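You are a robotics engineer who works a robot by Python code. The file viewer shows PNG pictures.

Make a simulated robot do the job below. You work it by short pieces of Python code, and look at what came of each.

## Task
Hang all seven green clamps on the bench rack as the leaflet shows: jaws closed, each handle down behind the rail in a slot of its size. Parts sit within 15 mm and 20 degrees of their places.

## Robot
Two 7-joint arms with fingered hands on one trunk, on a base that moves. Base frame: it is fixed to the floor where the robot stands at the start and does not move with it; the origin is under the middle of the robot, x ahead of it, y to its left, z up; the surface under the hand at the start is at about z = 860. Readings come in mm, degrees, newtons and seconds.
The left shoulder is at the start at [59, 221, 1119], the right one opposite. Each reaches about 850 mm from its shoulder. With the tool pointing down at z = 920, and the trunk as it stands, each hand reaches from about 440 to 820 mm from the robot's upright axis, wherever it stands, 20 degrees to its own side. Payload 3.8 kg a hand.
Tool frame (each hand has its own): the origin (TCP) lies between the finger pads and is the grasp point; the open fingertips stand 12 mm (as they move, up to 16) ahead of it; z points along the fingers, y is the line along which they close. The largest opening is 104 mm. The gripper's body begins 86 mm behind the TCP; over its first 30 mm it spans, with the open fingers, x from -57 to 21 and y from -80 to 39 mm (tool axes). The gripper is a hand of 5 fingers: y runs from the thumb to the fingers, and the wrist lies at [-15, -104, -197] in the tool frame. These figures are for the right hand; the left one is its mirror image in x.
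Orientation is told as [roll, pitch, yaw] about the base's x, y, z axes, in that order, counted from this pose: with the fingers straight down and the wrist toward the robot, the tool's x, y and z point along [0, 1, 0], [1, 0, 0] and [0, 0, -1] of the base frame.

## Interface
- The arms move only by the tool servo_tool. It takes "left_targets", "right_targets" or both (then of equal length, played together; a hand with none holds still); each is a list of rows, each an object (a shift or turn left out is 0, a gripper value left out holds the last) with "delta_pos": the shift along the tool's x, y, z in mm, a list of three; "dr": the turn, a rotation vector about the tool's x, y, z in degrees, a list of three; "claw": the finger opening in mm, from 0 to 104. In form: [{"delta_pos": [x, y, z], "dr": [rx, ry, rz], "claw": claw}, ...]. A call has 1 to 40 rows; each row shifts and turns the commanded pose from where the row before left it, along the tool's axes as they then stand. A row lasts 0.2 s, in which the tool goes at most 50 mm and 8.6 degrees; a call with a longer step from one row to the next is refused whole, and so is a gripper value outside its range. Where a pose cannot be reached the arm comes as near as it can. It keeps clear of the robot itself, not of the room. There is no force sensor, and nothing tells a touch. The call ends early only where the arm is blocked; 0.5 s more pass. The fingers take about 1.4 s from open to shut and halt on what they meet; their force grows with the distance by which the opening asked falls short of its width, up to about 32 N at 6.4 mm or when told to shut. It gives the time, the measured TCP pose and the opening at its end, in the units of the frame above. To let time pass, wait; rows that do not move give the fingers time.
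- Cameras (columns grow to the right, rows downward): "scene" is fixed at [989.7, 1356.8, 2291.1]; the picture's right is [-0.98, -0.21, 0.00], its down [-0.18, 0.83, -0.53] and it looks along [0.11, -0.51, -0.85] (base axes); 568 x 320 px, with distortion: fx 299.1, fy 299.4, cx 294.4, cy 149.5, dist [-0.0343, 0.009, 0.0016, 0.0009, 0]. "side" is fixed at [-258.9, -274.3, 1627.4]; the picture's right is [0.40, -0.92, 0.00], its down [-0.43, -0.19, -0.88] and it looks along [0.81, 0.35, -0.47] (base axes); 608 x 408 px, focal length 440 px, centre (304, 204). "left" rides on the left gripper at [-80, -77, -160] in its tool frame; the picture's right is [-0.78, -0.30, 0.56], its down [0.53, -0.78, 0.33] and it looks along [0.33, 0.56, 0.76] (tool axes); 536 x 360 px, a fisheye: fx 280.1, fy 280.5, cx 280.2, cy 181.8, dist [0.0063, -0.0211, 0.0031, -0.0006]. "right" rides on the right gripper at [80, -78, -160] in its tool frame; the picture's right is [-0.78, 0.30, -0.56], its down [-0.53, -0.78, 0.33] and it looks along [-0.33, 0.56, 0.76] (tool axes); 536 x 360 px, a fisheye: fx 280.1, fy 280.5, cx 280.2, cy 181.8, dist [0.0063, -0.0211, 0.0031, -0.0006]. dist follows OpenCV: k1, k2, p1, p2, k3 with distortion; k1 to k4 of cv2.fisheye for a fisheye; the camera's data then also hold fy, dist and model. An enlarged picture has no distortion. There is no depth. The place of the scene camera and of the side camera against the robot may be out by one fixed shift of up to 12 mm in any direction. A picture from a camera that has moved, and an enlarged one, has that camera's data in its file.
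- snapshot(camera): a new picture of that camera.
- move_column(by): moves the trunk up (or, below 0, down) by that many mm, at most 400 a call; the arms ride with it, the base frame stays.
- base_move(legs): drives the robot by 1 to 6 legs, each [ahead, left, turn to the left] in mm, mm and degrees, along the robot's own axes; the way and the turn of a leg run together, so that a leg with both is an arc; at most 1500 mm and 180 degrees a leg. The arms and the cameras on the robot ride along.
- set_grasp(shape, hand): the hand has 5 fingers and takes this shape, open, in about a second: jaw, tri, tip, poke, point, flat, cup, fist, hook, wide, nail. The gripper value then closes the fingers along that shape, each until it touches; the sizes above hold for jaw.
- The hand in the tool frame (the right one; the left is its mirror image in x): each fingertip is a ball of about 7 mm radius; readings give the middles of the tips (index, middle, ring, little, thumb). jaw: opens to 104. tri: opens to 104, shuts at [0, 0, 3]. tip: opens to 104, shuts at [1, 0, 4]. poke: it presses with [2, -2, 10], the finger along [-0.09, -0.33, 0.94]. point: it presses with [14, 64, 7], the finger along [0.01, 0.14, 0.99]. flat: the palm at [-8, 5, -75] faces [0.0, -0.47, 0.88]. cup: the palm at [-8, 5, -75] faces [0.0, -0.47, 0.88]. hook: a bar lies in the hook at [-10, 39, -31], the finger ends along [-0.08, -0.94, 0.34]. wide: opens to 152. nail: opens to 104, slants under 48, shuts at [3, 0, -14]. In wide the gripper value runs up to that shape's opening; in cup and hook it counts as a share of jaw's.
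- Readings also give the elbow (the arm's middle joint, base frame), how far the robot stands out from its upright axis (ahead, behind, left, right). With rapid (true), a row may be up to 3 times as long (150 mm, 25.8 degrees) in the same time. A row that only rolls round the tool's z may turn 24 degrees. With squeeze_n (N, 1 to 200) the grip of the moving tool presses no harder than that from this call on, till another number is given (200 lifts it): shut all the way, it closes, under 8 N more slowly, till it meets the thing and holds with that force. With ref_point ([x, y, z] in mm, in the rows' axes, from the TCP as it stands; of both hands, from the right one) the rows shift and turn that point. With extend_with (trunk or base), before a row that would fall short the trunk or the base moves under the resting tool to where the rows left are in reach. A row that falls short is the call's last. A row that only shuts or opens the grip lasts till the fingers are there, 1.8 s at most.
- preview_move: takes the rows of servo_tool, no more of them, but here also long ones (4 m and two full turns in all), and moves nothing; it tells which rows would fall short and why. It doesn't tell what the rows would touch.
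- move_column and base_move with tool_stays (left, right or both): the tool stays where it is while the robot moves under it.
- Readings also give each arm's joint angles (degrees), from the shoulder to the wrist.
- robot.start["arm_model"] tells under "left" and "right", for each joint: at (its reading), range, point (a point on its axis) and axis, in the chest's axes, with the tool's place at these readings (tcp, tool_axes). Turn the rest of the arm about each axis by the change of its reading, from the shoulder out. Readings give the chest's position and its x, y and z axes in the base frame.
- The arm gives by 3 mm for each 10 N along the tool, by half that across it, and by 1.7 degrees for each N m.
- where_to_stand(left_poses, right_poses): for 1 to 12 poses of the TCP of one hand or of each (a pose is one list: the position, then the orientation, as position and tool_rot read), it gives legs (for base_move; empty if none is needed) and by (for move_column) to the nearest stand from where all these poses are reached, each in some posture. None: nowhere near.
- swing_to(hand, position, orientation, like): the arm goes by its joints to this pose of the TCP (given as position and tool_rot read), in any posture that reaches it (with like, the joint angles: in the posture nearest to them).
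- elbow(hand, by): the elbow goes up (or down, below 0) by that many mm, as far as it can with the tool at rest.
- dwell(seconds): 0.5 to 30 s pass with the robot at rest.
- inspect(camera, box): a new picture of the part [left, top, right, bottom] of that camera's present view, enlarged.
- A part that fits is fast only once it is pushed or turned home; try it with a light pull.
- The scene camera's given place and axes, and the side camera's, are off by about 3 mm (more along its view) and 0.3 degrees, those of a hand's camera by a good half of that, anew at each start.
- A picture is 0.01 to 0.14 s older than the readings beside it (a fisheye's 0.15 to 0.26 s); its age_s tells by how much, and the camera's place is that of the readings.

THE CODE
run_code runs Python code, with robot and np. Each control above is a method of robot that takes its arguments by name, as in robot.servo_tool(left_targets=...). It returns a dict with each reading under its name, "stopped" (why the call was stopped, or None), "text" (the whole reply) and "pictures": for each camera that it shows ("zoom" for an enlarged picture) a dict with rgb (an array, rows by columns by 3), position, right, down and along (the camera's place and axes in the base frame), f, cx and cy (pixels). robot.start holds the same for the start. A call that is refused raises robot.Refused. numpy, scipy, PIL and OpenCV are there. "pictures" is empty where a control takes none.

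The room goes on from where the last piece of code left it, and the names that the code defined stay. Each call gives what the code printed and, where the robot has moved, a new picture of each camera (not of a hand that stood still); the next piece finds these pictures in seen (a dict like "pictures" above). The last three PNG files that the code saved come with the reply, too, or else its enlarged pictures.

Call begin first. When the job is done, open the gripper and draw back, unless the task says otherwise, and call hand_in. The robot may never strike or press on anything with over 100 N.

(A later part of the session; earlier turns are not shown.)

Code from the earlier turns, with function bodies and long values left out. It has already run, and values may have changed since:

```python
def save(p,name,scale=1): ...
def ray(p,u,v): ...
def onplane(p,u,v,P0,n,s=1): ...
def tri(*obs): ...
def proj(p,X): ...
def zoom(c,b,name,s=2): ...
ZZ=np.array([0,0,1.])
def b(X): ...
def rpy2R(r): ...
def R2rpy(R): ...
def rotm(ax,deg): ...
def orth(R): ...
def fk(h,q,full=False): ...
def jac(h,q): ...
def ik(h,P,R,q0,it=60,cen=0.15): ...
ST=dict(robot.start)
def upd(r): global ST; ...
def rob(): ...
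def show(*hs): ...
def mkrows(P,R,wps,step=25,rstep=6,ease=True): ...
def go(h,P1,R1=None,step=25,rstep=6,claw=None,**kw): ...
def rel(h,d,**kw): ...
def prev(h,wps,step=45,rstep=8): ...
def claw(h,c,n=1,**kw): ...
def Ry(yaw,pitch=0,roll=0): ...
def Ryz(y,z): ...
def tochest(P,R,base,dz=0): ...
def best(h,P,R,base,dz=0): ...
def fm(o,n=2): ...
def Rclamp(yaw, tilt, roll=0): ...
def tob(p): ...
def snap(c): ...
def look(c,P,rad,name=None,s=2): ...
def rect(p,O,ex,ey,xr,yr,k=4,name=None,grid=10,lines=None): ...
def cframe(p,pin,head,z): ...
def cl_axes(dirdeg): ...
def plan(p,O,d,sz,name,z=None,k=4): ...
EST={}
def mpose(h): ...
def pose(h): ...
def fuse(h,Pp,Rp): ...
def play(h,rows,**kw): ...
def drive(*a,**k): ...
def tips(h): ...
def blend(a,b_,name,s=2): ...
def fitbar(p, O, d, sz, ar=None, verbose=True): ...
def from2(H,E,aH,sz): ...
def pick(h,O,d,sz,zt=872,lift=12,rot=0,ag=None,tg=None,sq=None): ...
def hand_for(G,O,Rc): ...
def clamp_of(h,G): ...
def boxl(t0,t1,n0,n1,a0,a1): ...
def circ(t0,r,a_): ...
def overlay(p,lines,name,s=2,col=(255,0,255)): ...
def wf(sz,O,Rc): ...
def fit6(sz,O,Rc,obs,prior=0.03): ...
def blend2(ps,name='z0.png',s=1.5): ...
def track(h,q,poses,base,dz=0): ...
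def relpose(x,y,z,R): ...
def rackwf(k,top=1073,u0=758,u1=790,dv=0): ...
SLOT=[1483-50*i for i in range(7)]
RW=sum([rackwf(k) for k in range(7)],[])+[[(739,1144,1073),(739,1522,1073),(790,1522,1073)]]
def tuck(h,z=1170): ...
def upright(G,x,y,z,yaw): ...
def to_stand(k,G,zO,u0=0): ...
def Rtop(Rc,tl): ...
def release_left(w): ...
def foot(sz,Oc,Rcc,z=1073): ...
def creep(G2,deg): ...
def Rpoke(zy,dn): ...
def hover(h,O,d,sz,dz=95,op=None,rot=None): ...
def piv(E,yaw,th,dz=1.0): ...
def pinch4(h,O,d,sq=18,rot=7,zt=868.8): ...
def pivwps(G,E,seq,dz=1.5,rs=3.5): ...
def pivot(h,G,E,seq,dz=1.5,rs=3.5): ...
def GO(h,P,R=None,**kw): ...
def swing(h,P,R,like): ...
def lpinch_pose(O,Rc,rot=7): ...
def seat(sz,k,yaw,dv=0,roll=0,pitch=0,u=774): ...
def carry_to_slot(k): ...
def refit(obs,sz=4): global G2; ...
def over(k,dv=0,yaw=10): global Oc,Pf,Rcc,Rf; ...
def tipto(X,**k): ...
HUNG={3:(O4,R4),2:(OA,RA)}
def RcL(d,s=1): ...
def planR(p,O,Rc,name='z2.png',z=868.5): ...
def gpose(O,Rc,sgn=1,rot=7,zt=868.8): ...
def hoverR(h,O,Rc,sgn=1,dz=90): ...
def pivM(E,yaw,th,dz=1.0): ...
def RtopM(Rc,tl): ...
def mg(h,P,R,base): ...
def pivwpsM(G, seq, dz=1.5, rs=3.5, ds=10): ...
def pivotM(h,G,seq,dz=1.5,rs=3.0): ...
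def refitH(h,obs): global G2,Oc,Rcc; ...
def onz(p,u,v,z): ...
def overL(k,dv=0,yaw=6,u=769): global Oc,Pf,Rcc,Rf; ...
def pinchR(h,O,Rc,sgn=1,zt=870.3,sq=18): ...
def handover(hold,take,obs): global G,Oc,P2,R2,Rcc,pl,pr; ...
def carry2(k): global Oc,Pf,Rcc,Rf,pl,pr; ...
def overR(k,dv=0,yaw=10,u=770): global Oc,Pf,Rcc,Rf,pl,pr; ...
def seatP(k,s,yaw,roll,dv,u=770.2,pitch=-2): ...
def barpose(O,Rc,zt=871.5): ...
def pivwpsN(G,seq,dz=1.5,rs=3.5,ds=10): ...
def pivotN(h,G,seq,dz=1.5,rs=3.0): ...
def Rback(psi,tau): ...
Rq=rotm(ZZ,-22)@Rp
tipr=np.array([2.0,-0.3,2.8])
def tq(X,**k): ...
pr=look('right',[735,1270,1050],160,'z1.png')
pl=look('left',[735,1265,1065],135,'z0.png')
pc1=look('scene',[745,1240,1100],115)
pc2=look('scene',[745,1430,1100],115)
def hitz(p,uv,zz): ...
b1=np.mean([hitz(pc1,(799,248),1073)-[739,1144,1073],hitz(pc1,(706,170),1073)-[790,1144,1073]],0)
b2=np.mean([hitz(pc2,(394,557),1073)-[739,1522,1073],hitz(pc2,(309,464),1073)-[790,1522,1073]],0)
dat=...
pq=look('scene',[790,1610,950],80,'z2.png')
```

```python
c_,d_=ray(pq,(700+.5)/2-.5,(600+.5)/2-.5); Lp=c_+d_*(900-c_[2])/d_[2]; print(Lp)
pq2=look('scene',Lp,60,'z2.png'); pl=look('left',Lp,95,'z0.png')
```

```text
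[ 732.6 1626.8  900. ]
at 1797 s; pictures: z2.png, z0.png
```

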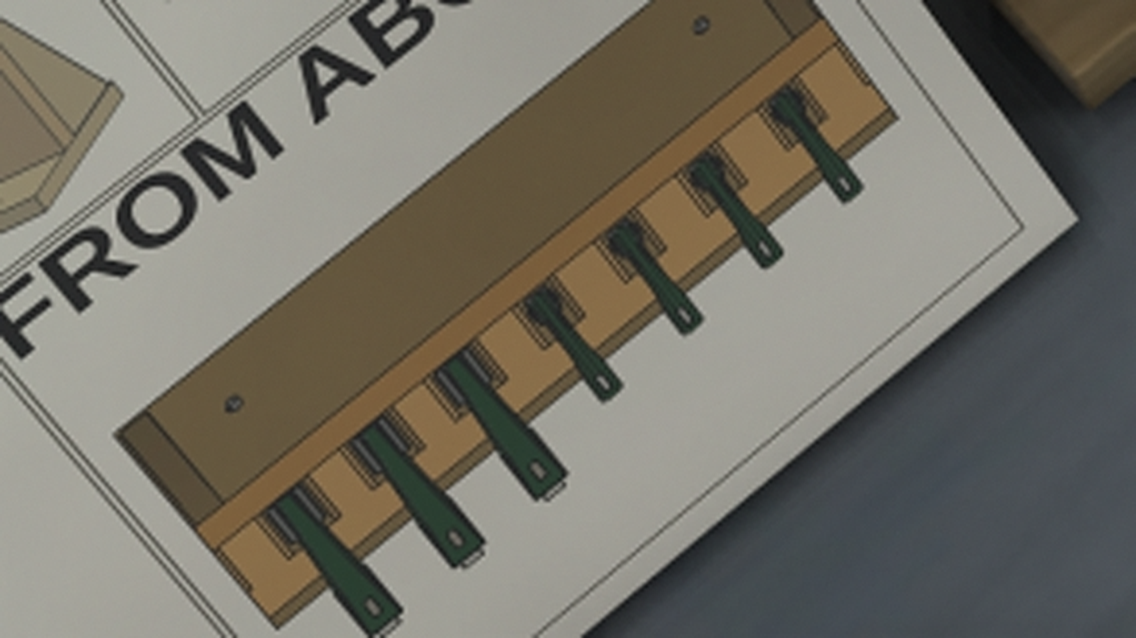

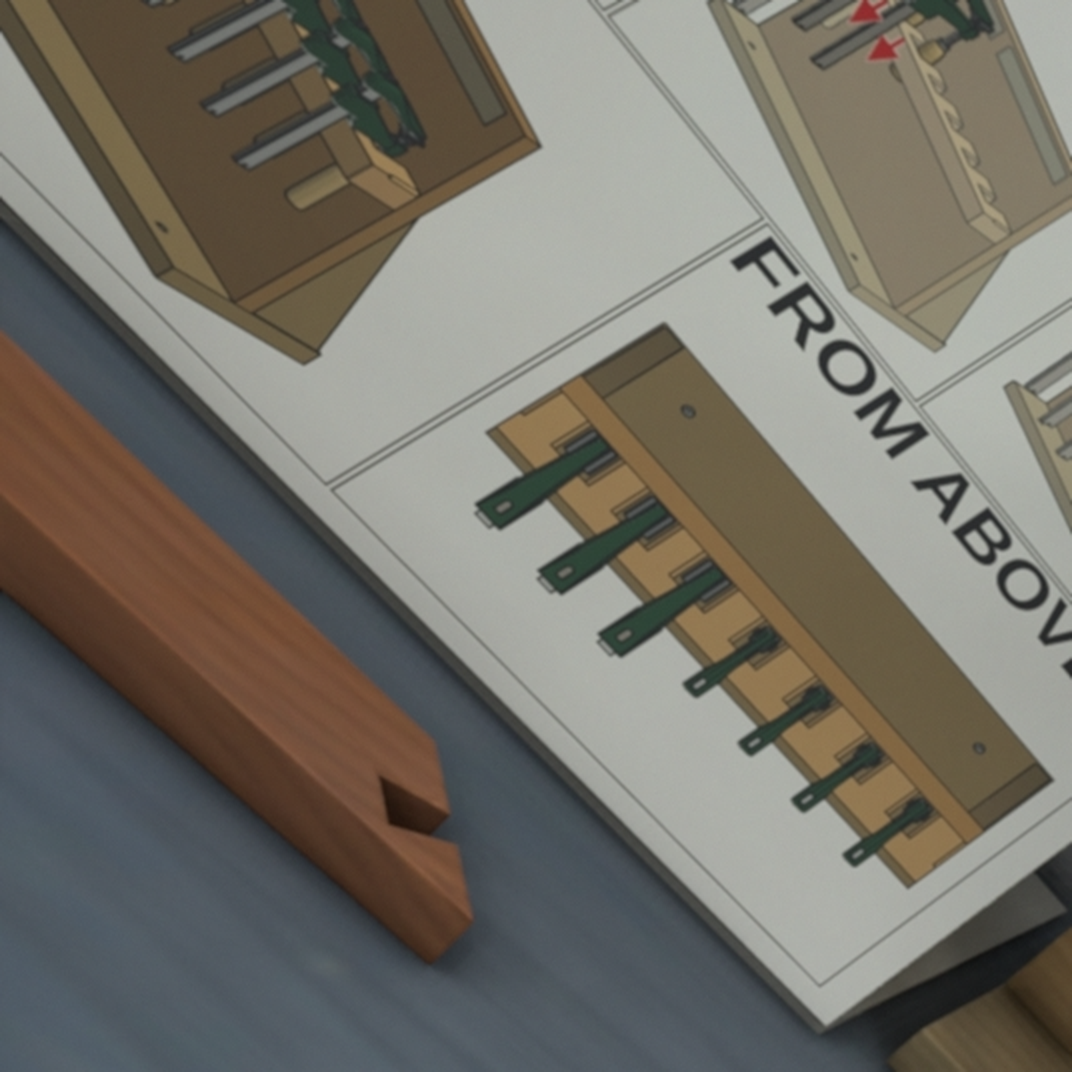

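```python
GO('left',[400,1520,1075],Ry(15,0,-95),step=20)
upd(robot.set_grasp(shape='poke',hand='right')); EST.pop('right',None)
P,R=pose('right'); Wp=[(np.array(x)-Rq@tipr,Rq) for x in ([590,1220,1100],[630,1382,1036],[690,1382,1035],[630,1382,1036],[630,1477.5,1036],[690,1477.5,1035])]
print(robot.preview_move(right_targets=mkrows(P,R,Wp,40,6))['text'])
tq([590,1220,1100],step=20); tq([630,1382,1036],step=18); tq([676,1382,1035],step=6); upd(robot.dwell(seconds=0.5)); show()
P,R=mpose('right'); print(P+R@ST['right_fingertips'][0], ST['right_fingertips'][0])
pc2=look('scene',[745,1430,1100],115,'z1.png'); pl=look('left',[700,1400,1050],90,'z0.png'); pr=look('right',[700,1400,1030],90,'z2.png')
```

```text
every row is in reach
right fingertips at the last pose, as now bent (base frame): [[1386.0, 866.0, 1036.0], [1341.0, 863.0, 1059.0], [1341.0, 860.0, 1076.0], [1338.0, 859.0, 1091.0], [1344.0, 868.0, 1036.0]]
t 1809.1 robot [  -1.4 1145.2   40.7] chest [ -16.7 1129.6 1276.5] travel [-348.0, 109.0] out [678.0, 390.0, 352.0, 523.0]
left [ 400.7 1520.  1075.3] rpy [-95.1   0.   14.9] gap 98.9 q [ 40.  15. -23.  57. 120. -69.   2.] elbow [ -24. 1501. 1070.]
right [ 674.1 1381.7 1037.7] rpy [-75.1  -0.1 117.9] gap 0.1 q [  71.   60.  -90.   89.  121.    9. -121.] elbow [ 436.  916. 1211.]
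[ 677.  1383.  1034.6] [2.3, -0.6, 3.2]
at 1809 s; pictures: scene, right, left, side, z1.png, z0.png, z2.png
```

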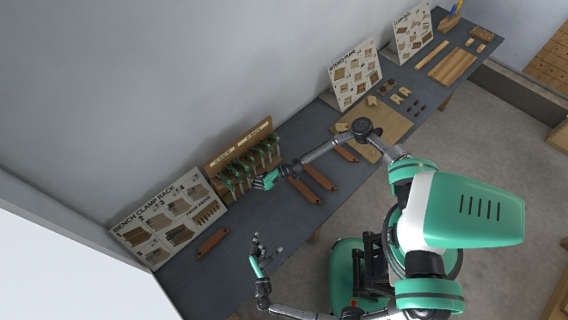

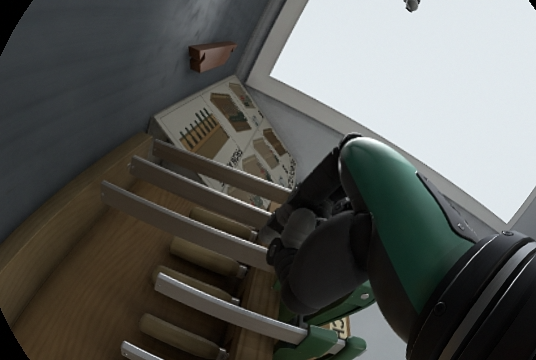

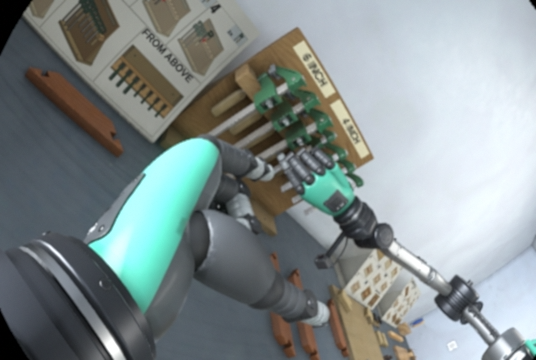

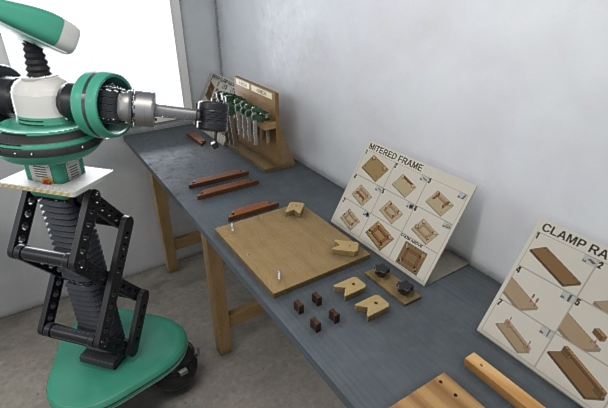

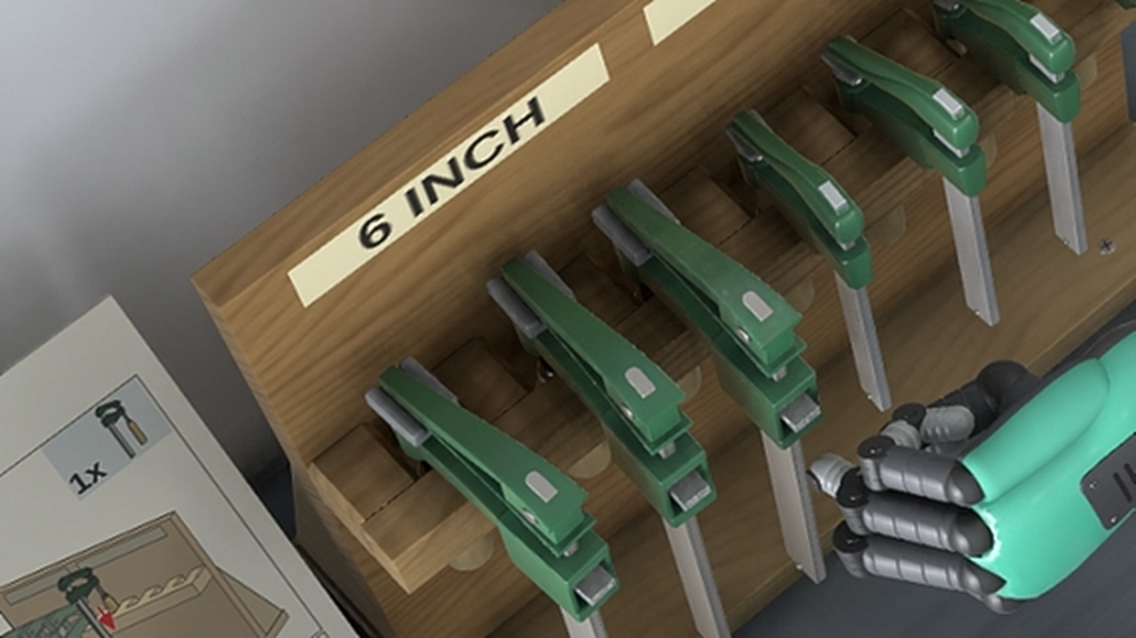

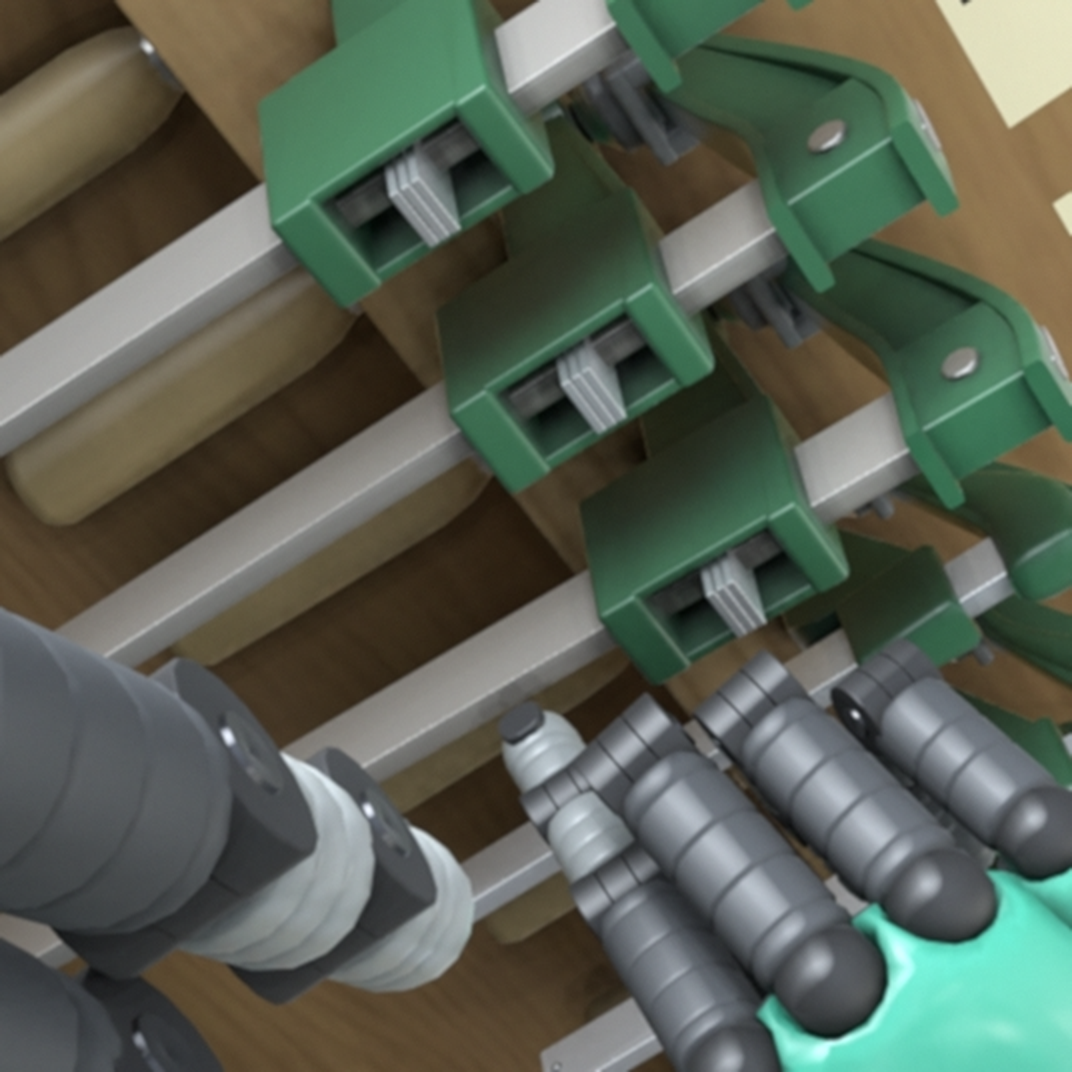

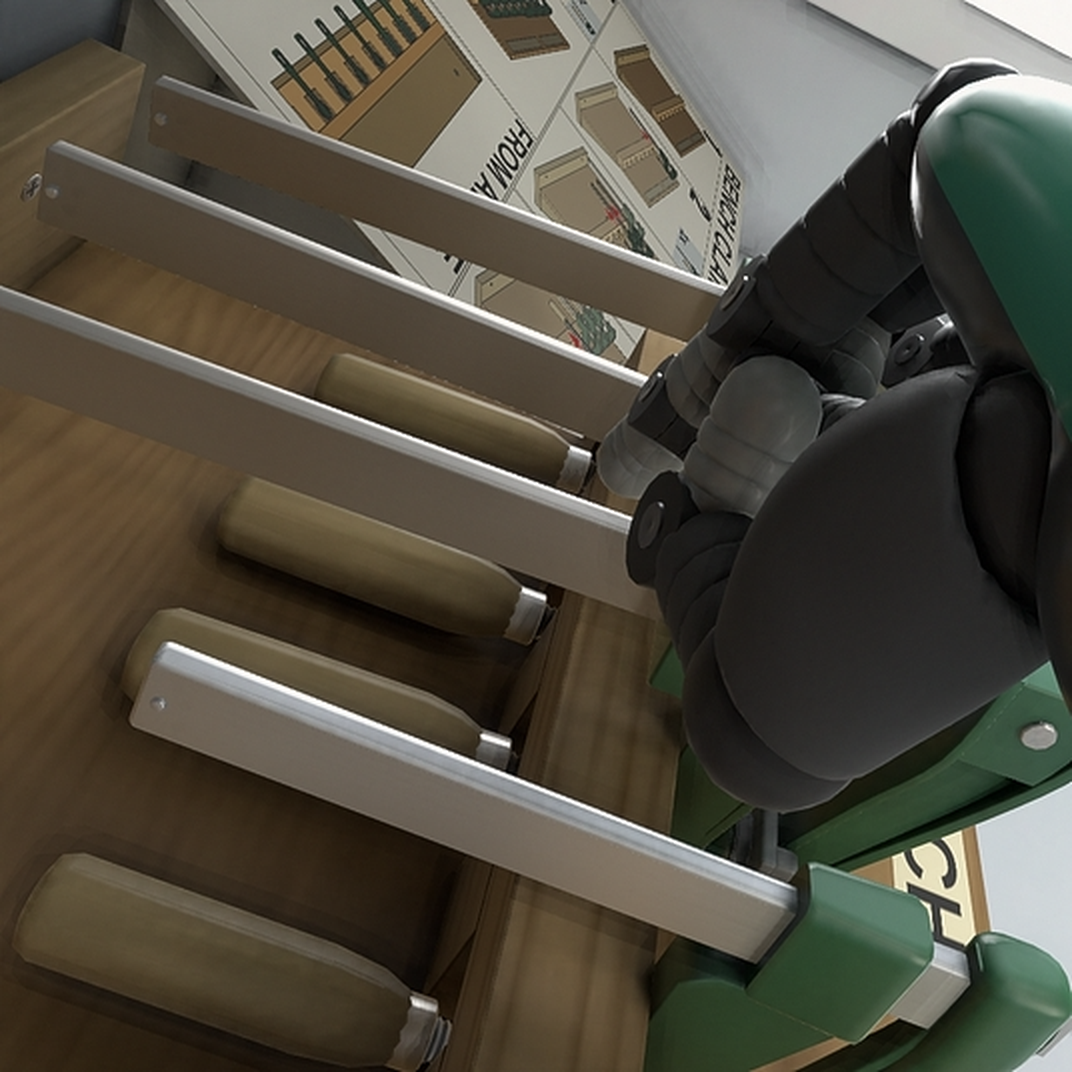

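```python
def r2(p,uv): return ray(p,(uv[0]+.5)/2-.5,(uv[1]+.5)/2-.5)
def tri2(L):
    A_=np.zeros((3,3)); b_=np.zeros(3)
    for p,uv in L:
        c_,d_=r2(p,uv); M_=np.eye(3)-np.outer(d_,d_); A_+=M_; b_+=M_@c_
    return np.linalg.solve(A_,b_)
def edge(L,zz):
    A_=[[0,0,1.]]; b_=[zz]
    for p,u1,u2 in L:
        c_,d1=r2(p,u1); _,d2=r2(p,u2); n_=np.cross(d1,d2); n_/=np.linalg.norm(n_); A_.append(n_); b_.append(n_@c_)
    return np.linalg.solve(np.array(A_),np.array(b_))
print('tip',tri2([(pl,(539,745)),(pr,(630,466))]))
print('A edge',edge([(pl,(378,770),(610,636)),(pr,(5,291),(625,522))],1035))
print('C edge',edge([(pl,(140,656),(455,428)),(pr,(62,145),(640,380))],1035))
print('B edge',edge([(pl,(5,440),(288,246)),(pr,(168,80),(718,290))],1035))
```

```text
tip [ 678.7 1381.  1034.4]
A edge [ 693.7 1383.1 1035. ]
C edge [ 696.7 1431.5 1035. ]
B edge [ 693.5 1477.2 1035. ]
at 1809 s; pictures: none, as the robot has not moved
```

```python
tq([681,1383.7,1035],step=2); tq([688.5,1383.7,1035],step=1); upd(robot.dwell(seconds=0.6))
P,R=mpose('right'); print(P+R@ST['right_fingertips'][0], ST['right_fingertips'][0])
tq([678,1383.7,1035],step=2); upd(robot.dwell(seconds=0.6))
pc2=look('scene',[745,1430,1100],115,'z1.png'); pl=look('left',[700,1400,1050],90,'z0.png'); pr=look('right',[700,1400,1030],90,'z2.png')
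```

```text
[ 685.4 1386.7 1036.3] [1.4, 2.6, 3.4]
at 1815 s; pictures: scene, right, side, z1.png, z0.png, z2.png
```

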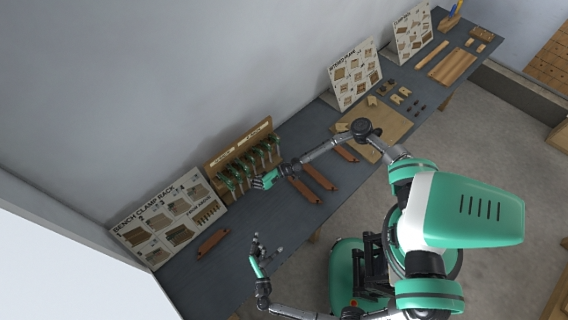

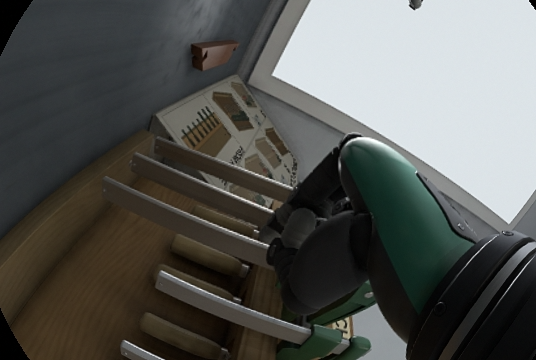

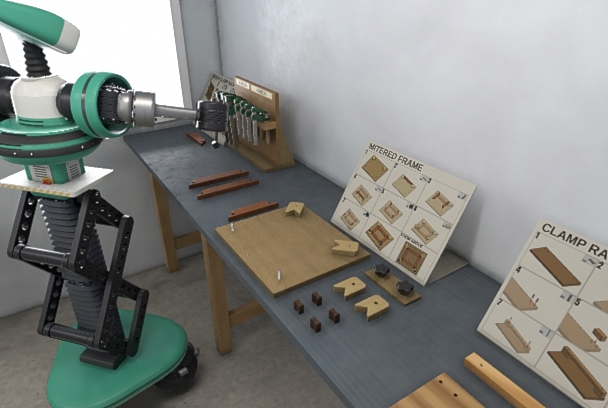

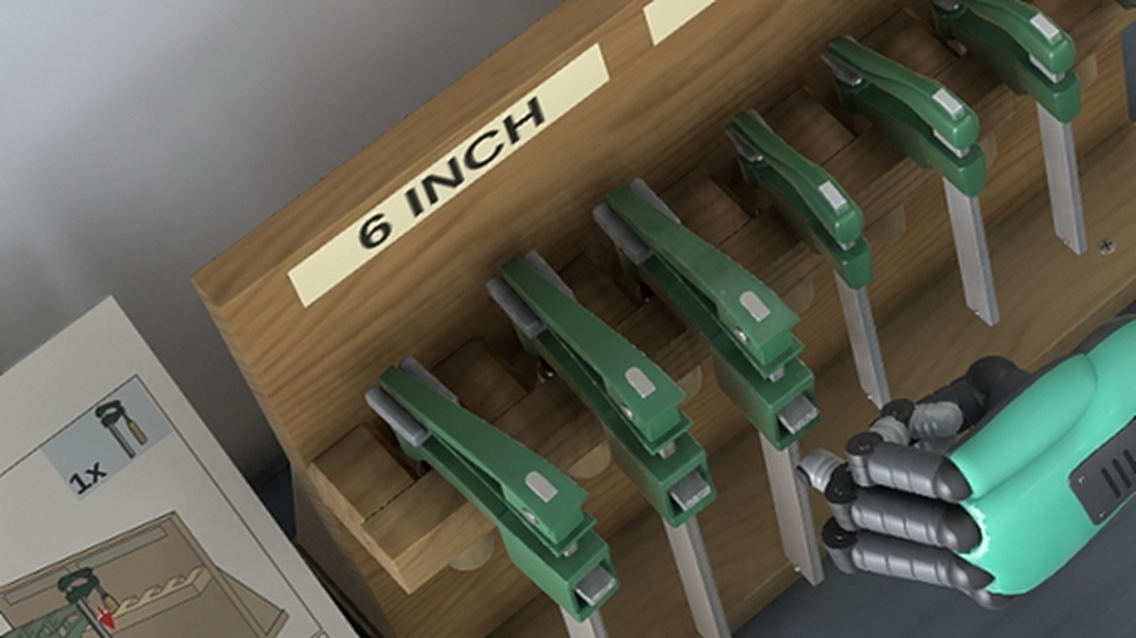

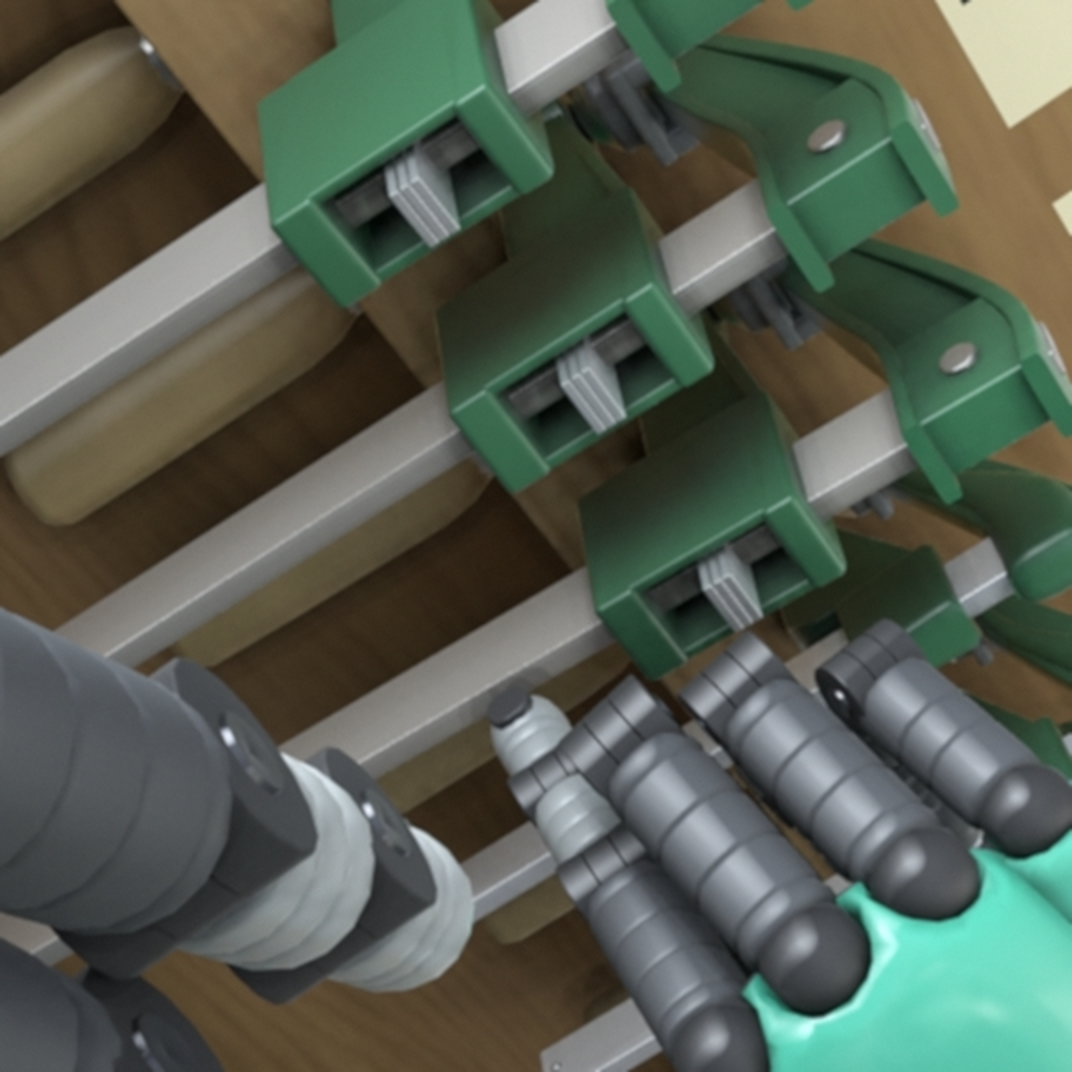

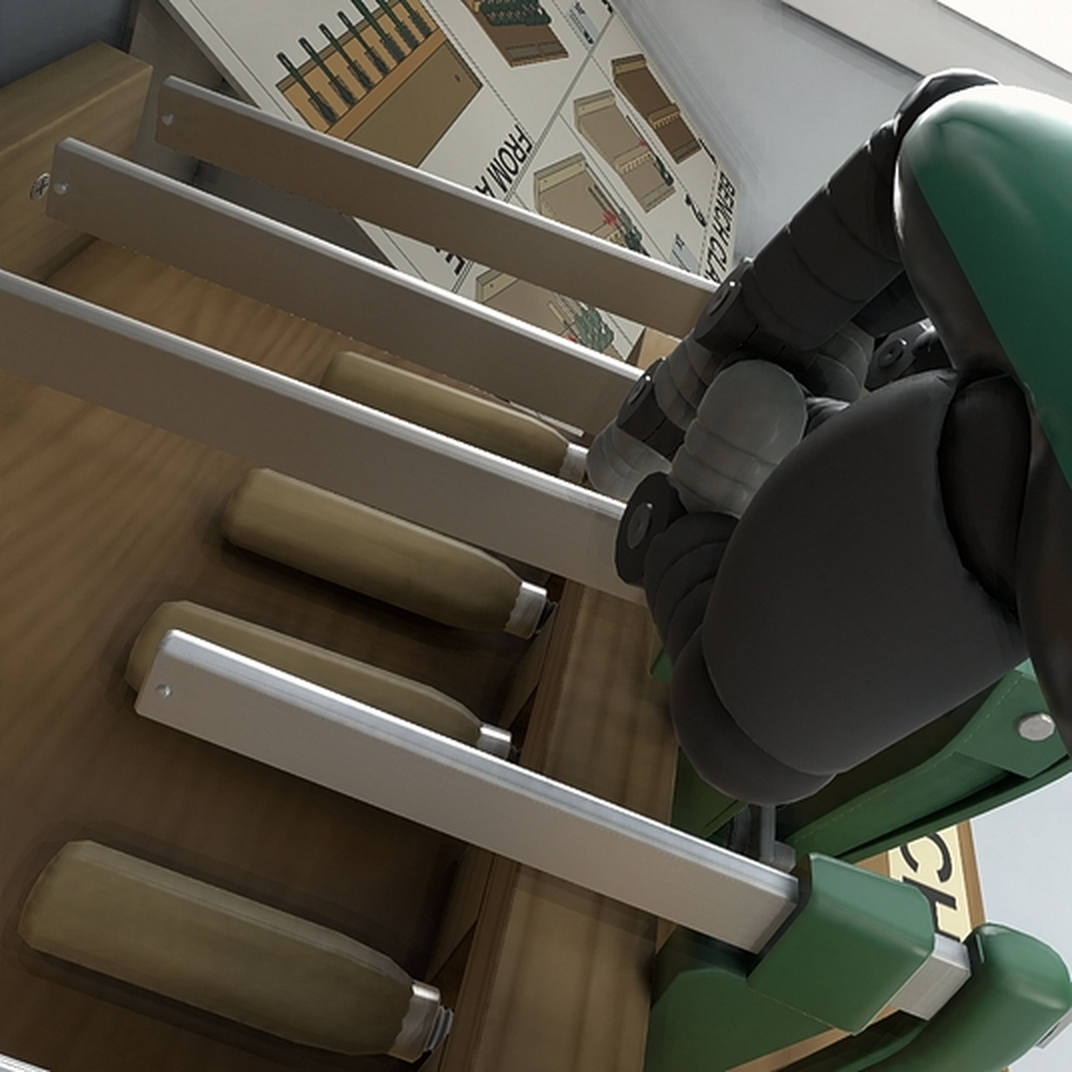

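```python
tq([684,1383,1034],step=2); tq([692.5,1381.5,1037],step=1); upd(robot.dwell(seconds=0.6))
P,R=mpose('right'); print(P+R@ST['right_fingertips'][0], ST['right_fingertips'][0], P-pose('right')[0])
pc3=look('scene',[745,1430,1100],115,'z2.png')
tq([680,1382,1037],step=2); upd(robot.dwell(seconds=0.6))
pc2=look('scene',[745,1430,1100],115,'z1.png'); pl=look('left',[700,1400,1050],90,'z0.png')
```

```text
[ 692.3 1381.4 1038.1] [1.7, -0.2, 2.7] [-0.1 -0.1  0.5]
at 1823 s; pictures: scene, side, z2.png, z1.png, z0.png
```

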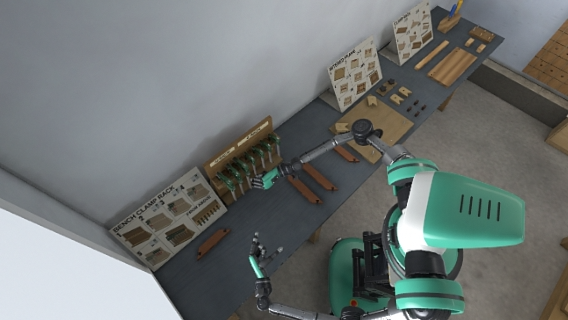

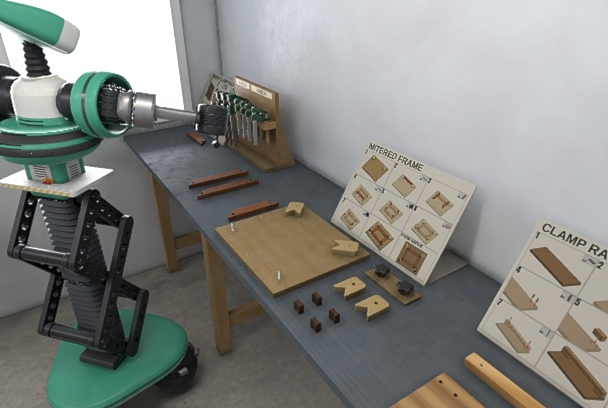

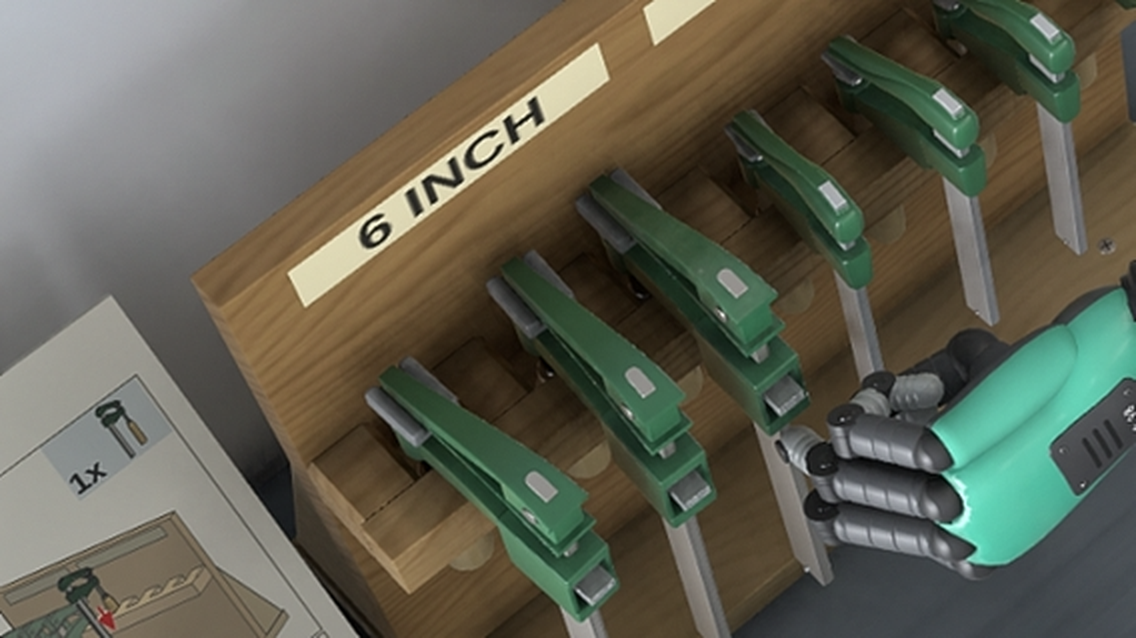

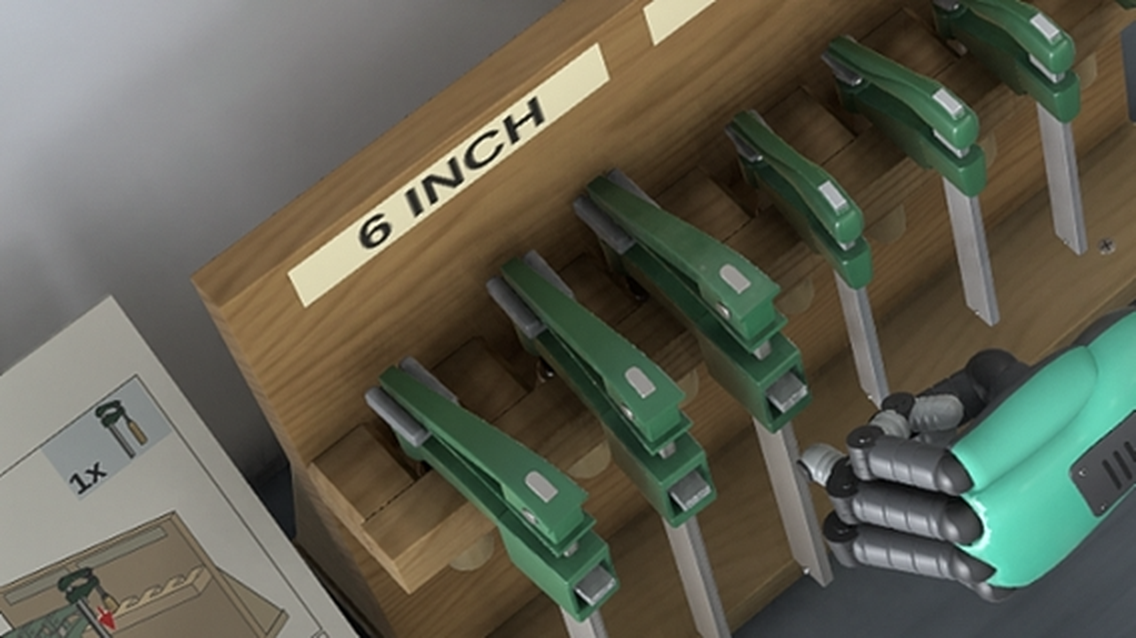

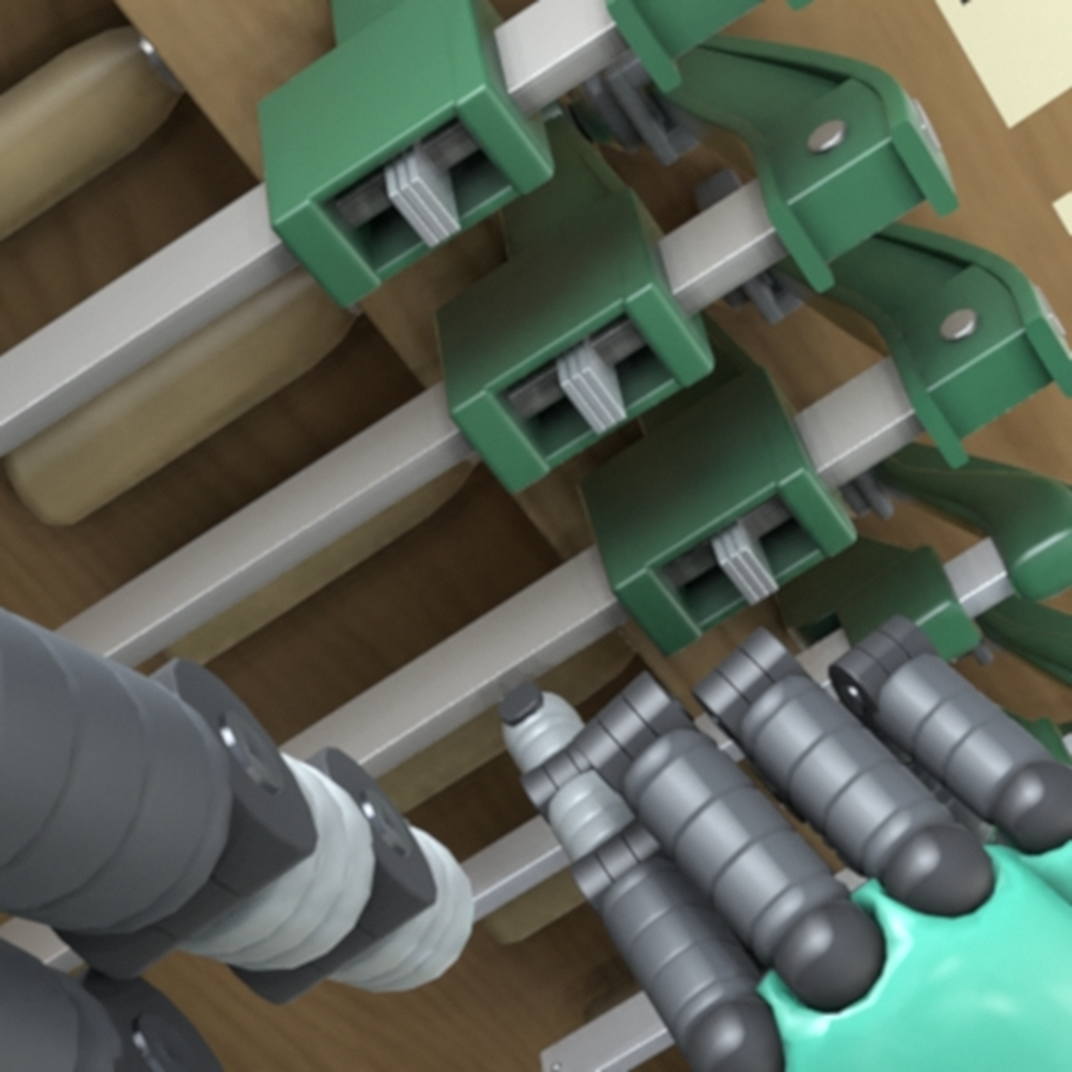

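```python
tq([630,1382,1036],step=8); tq([630,1478,1034],step=14); tq([676,1478,1033.5],step=6); upd(robot.dwell(seconds=0.5))
pl=look('left',[700,1460,1050],90,'z0.png'); pr=look('right',[700,1480,1030],90,'z2.png'); pc2=look('scene',[745,1430,1100],115,'z1.png')
P,R=mpose('right'); print(P+R@ST['right_fingertips'][0], ST['right_fingertips'][0]); show()
```

```text
[ 674.2 1478.2 1031. ] [3.6, -0.7, 2.9]
t 1830.3 robot [  -1.4 1145.2   40.7] chest [ -17.5 1130.4 1276.5] travel [-348.0, 109.0] out [741.0, 390.0, 352.0, 461.0]
left [ 400.7 1520.  1075.3] rpy [-95.1   0.   14.9] gap 98.9 q [ 40.  15. -23.  57. 120. -69.   2.] elbow [ -24. 1501. 1070.]
right [ 673.3 1477.5 1035.8] rpy [-75.  -0. 118.] gap 0.1 q [  75.   42.  -94.   73.  135.    9. -132.] elbow [ 444. 1006. 1206.]
at 1830 s; pictures: scene, right, side, z0.png, z2.png, z1.png
```

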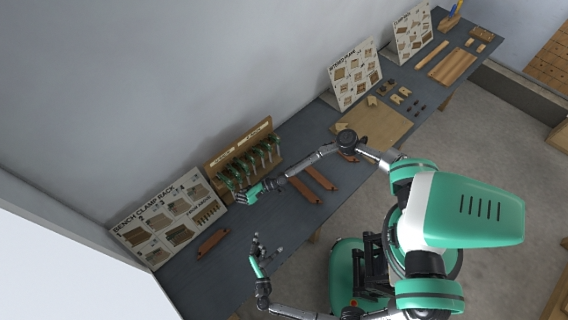

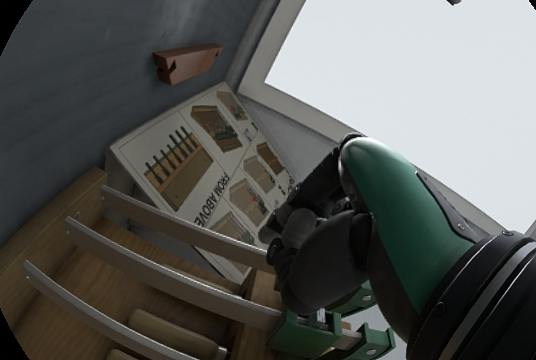

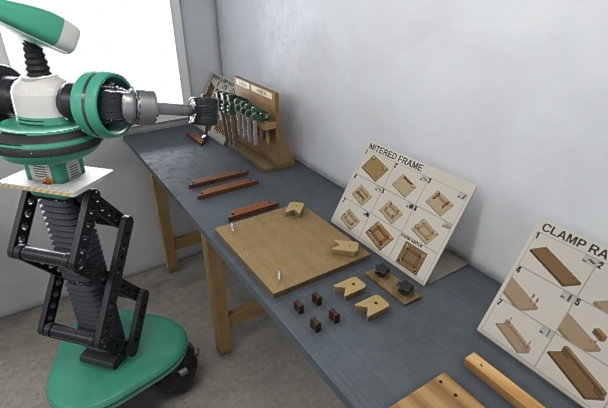

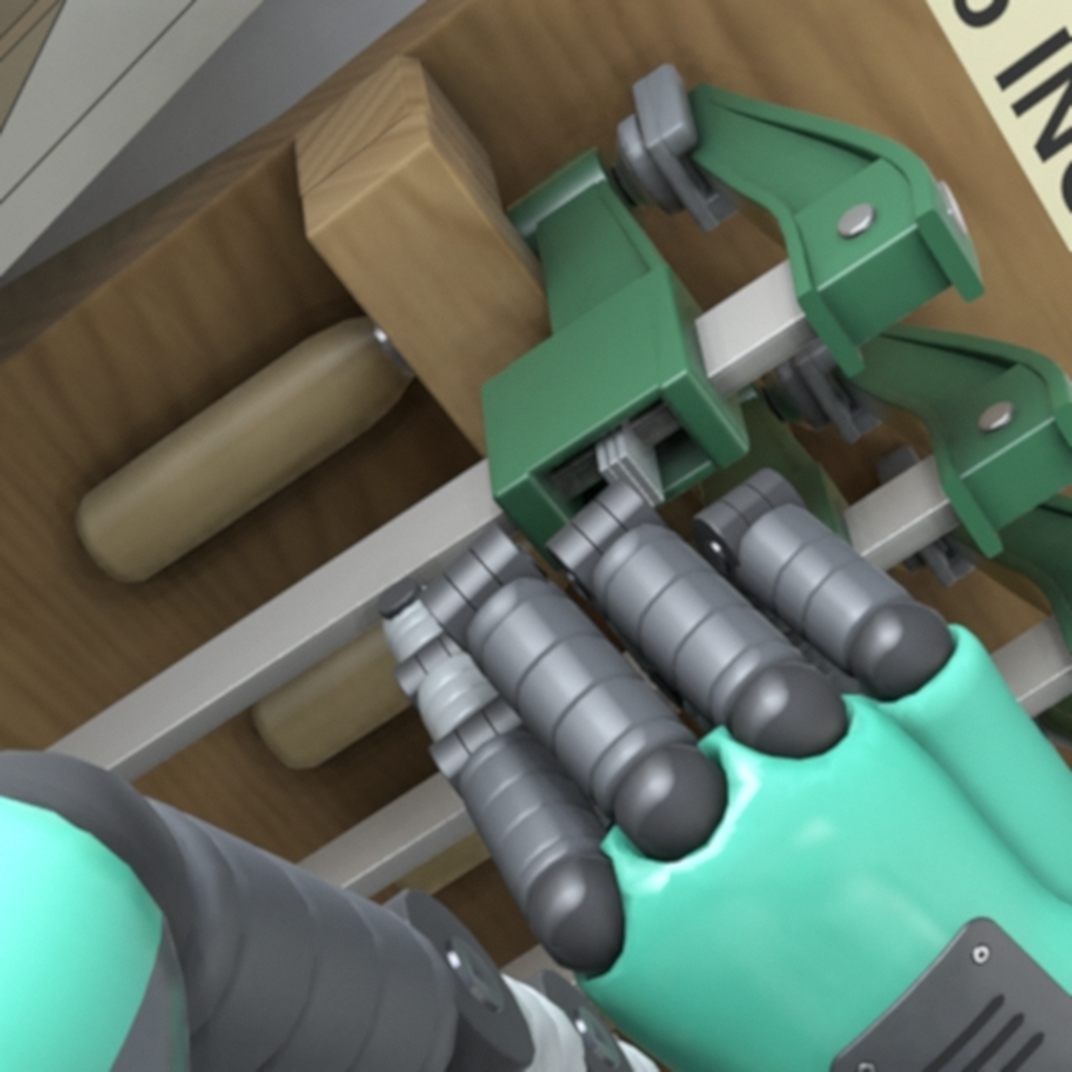

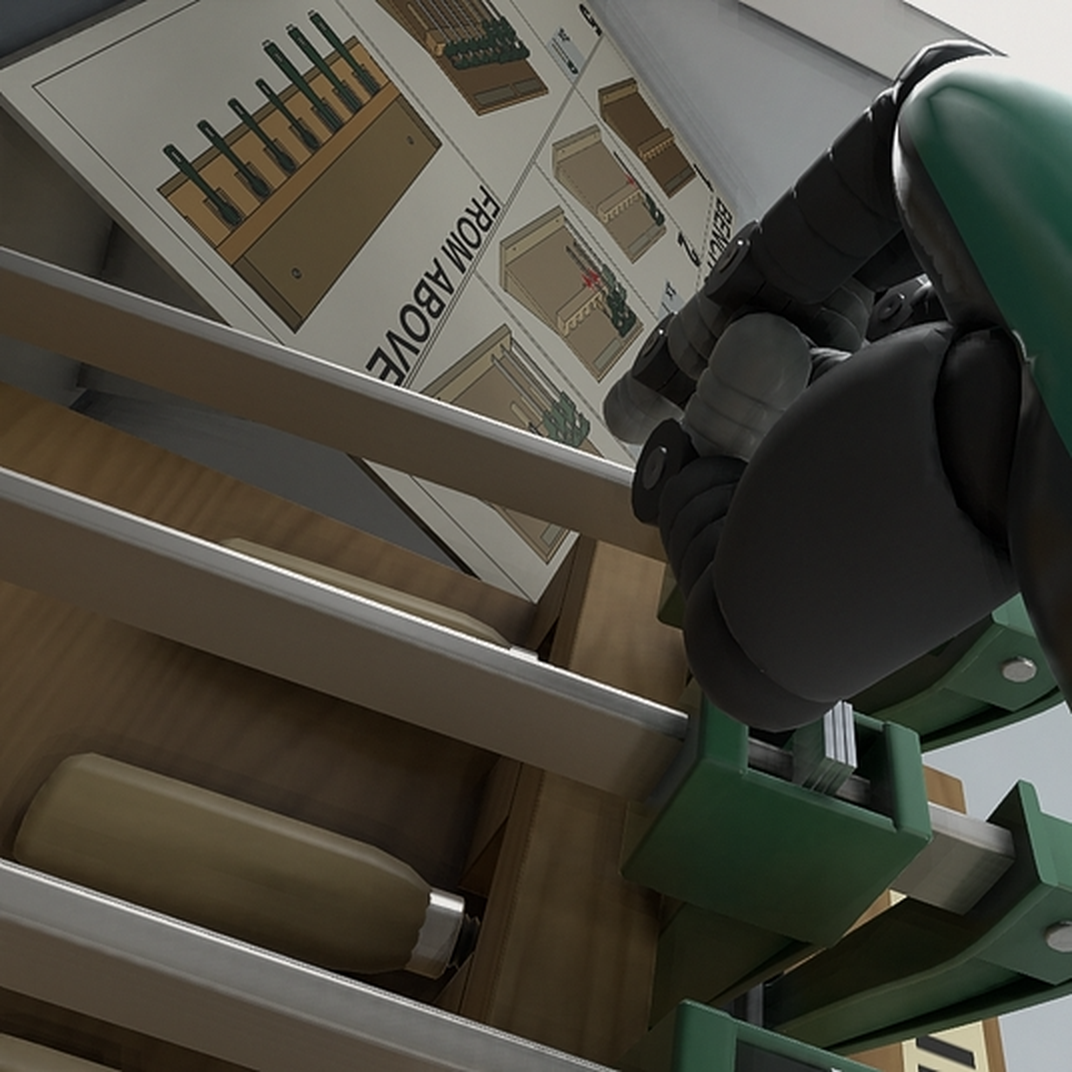

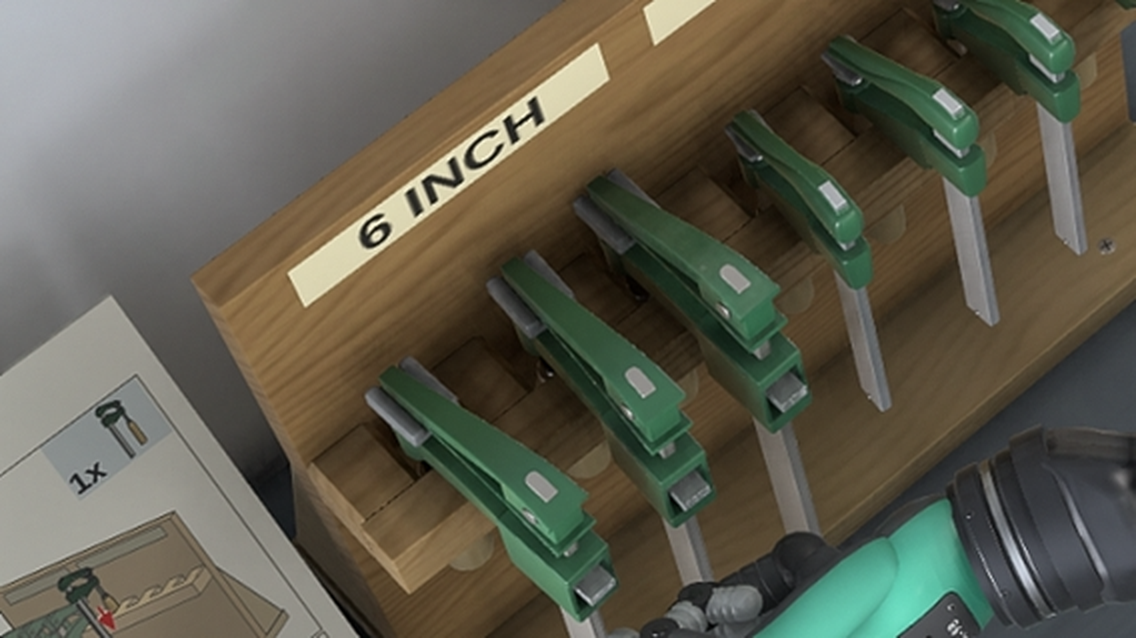

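```python
print('tip',tri2([(pl,(416,632)),(pr,(636,410))]),'B edge',edge([(pl,(135,768),(508,530)),(pr,(3,252),(630,474))],1033))
Rq=rotm(ZZ,-10)@Rq
tq([676,1478,1031],step=3,rstep=2); tq([684,1478,1031],step=2); tq([692.5,1477.3,1034.5],step=1); upd(robot.dwell(seconds=0.6))
P,R=mpose('right'); print(P+R@ST['right_fingertips'][0], ST['right_fingertips'][0], P-pose('right')[0])
tq([680,1477.5,1034.5],step=2); upd(robot.dwell(seconds=0.6))
pc2=look('scene',[745,1430,1100],115,'z1.png'); pl=look('left',[700,1460,1050],90,'z0.png')
```

```text
tip [ 677.1 1476.7 1031.4] B edge [ 692.9 1476.  1033. ]
[ 690.7 1476.4 1036.5] [1.8, -1.4, 3.0] [-1.4  0.2  1.3]
at 1840 s; pictures: scene, right, side, z1.png, z0.png
```

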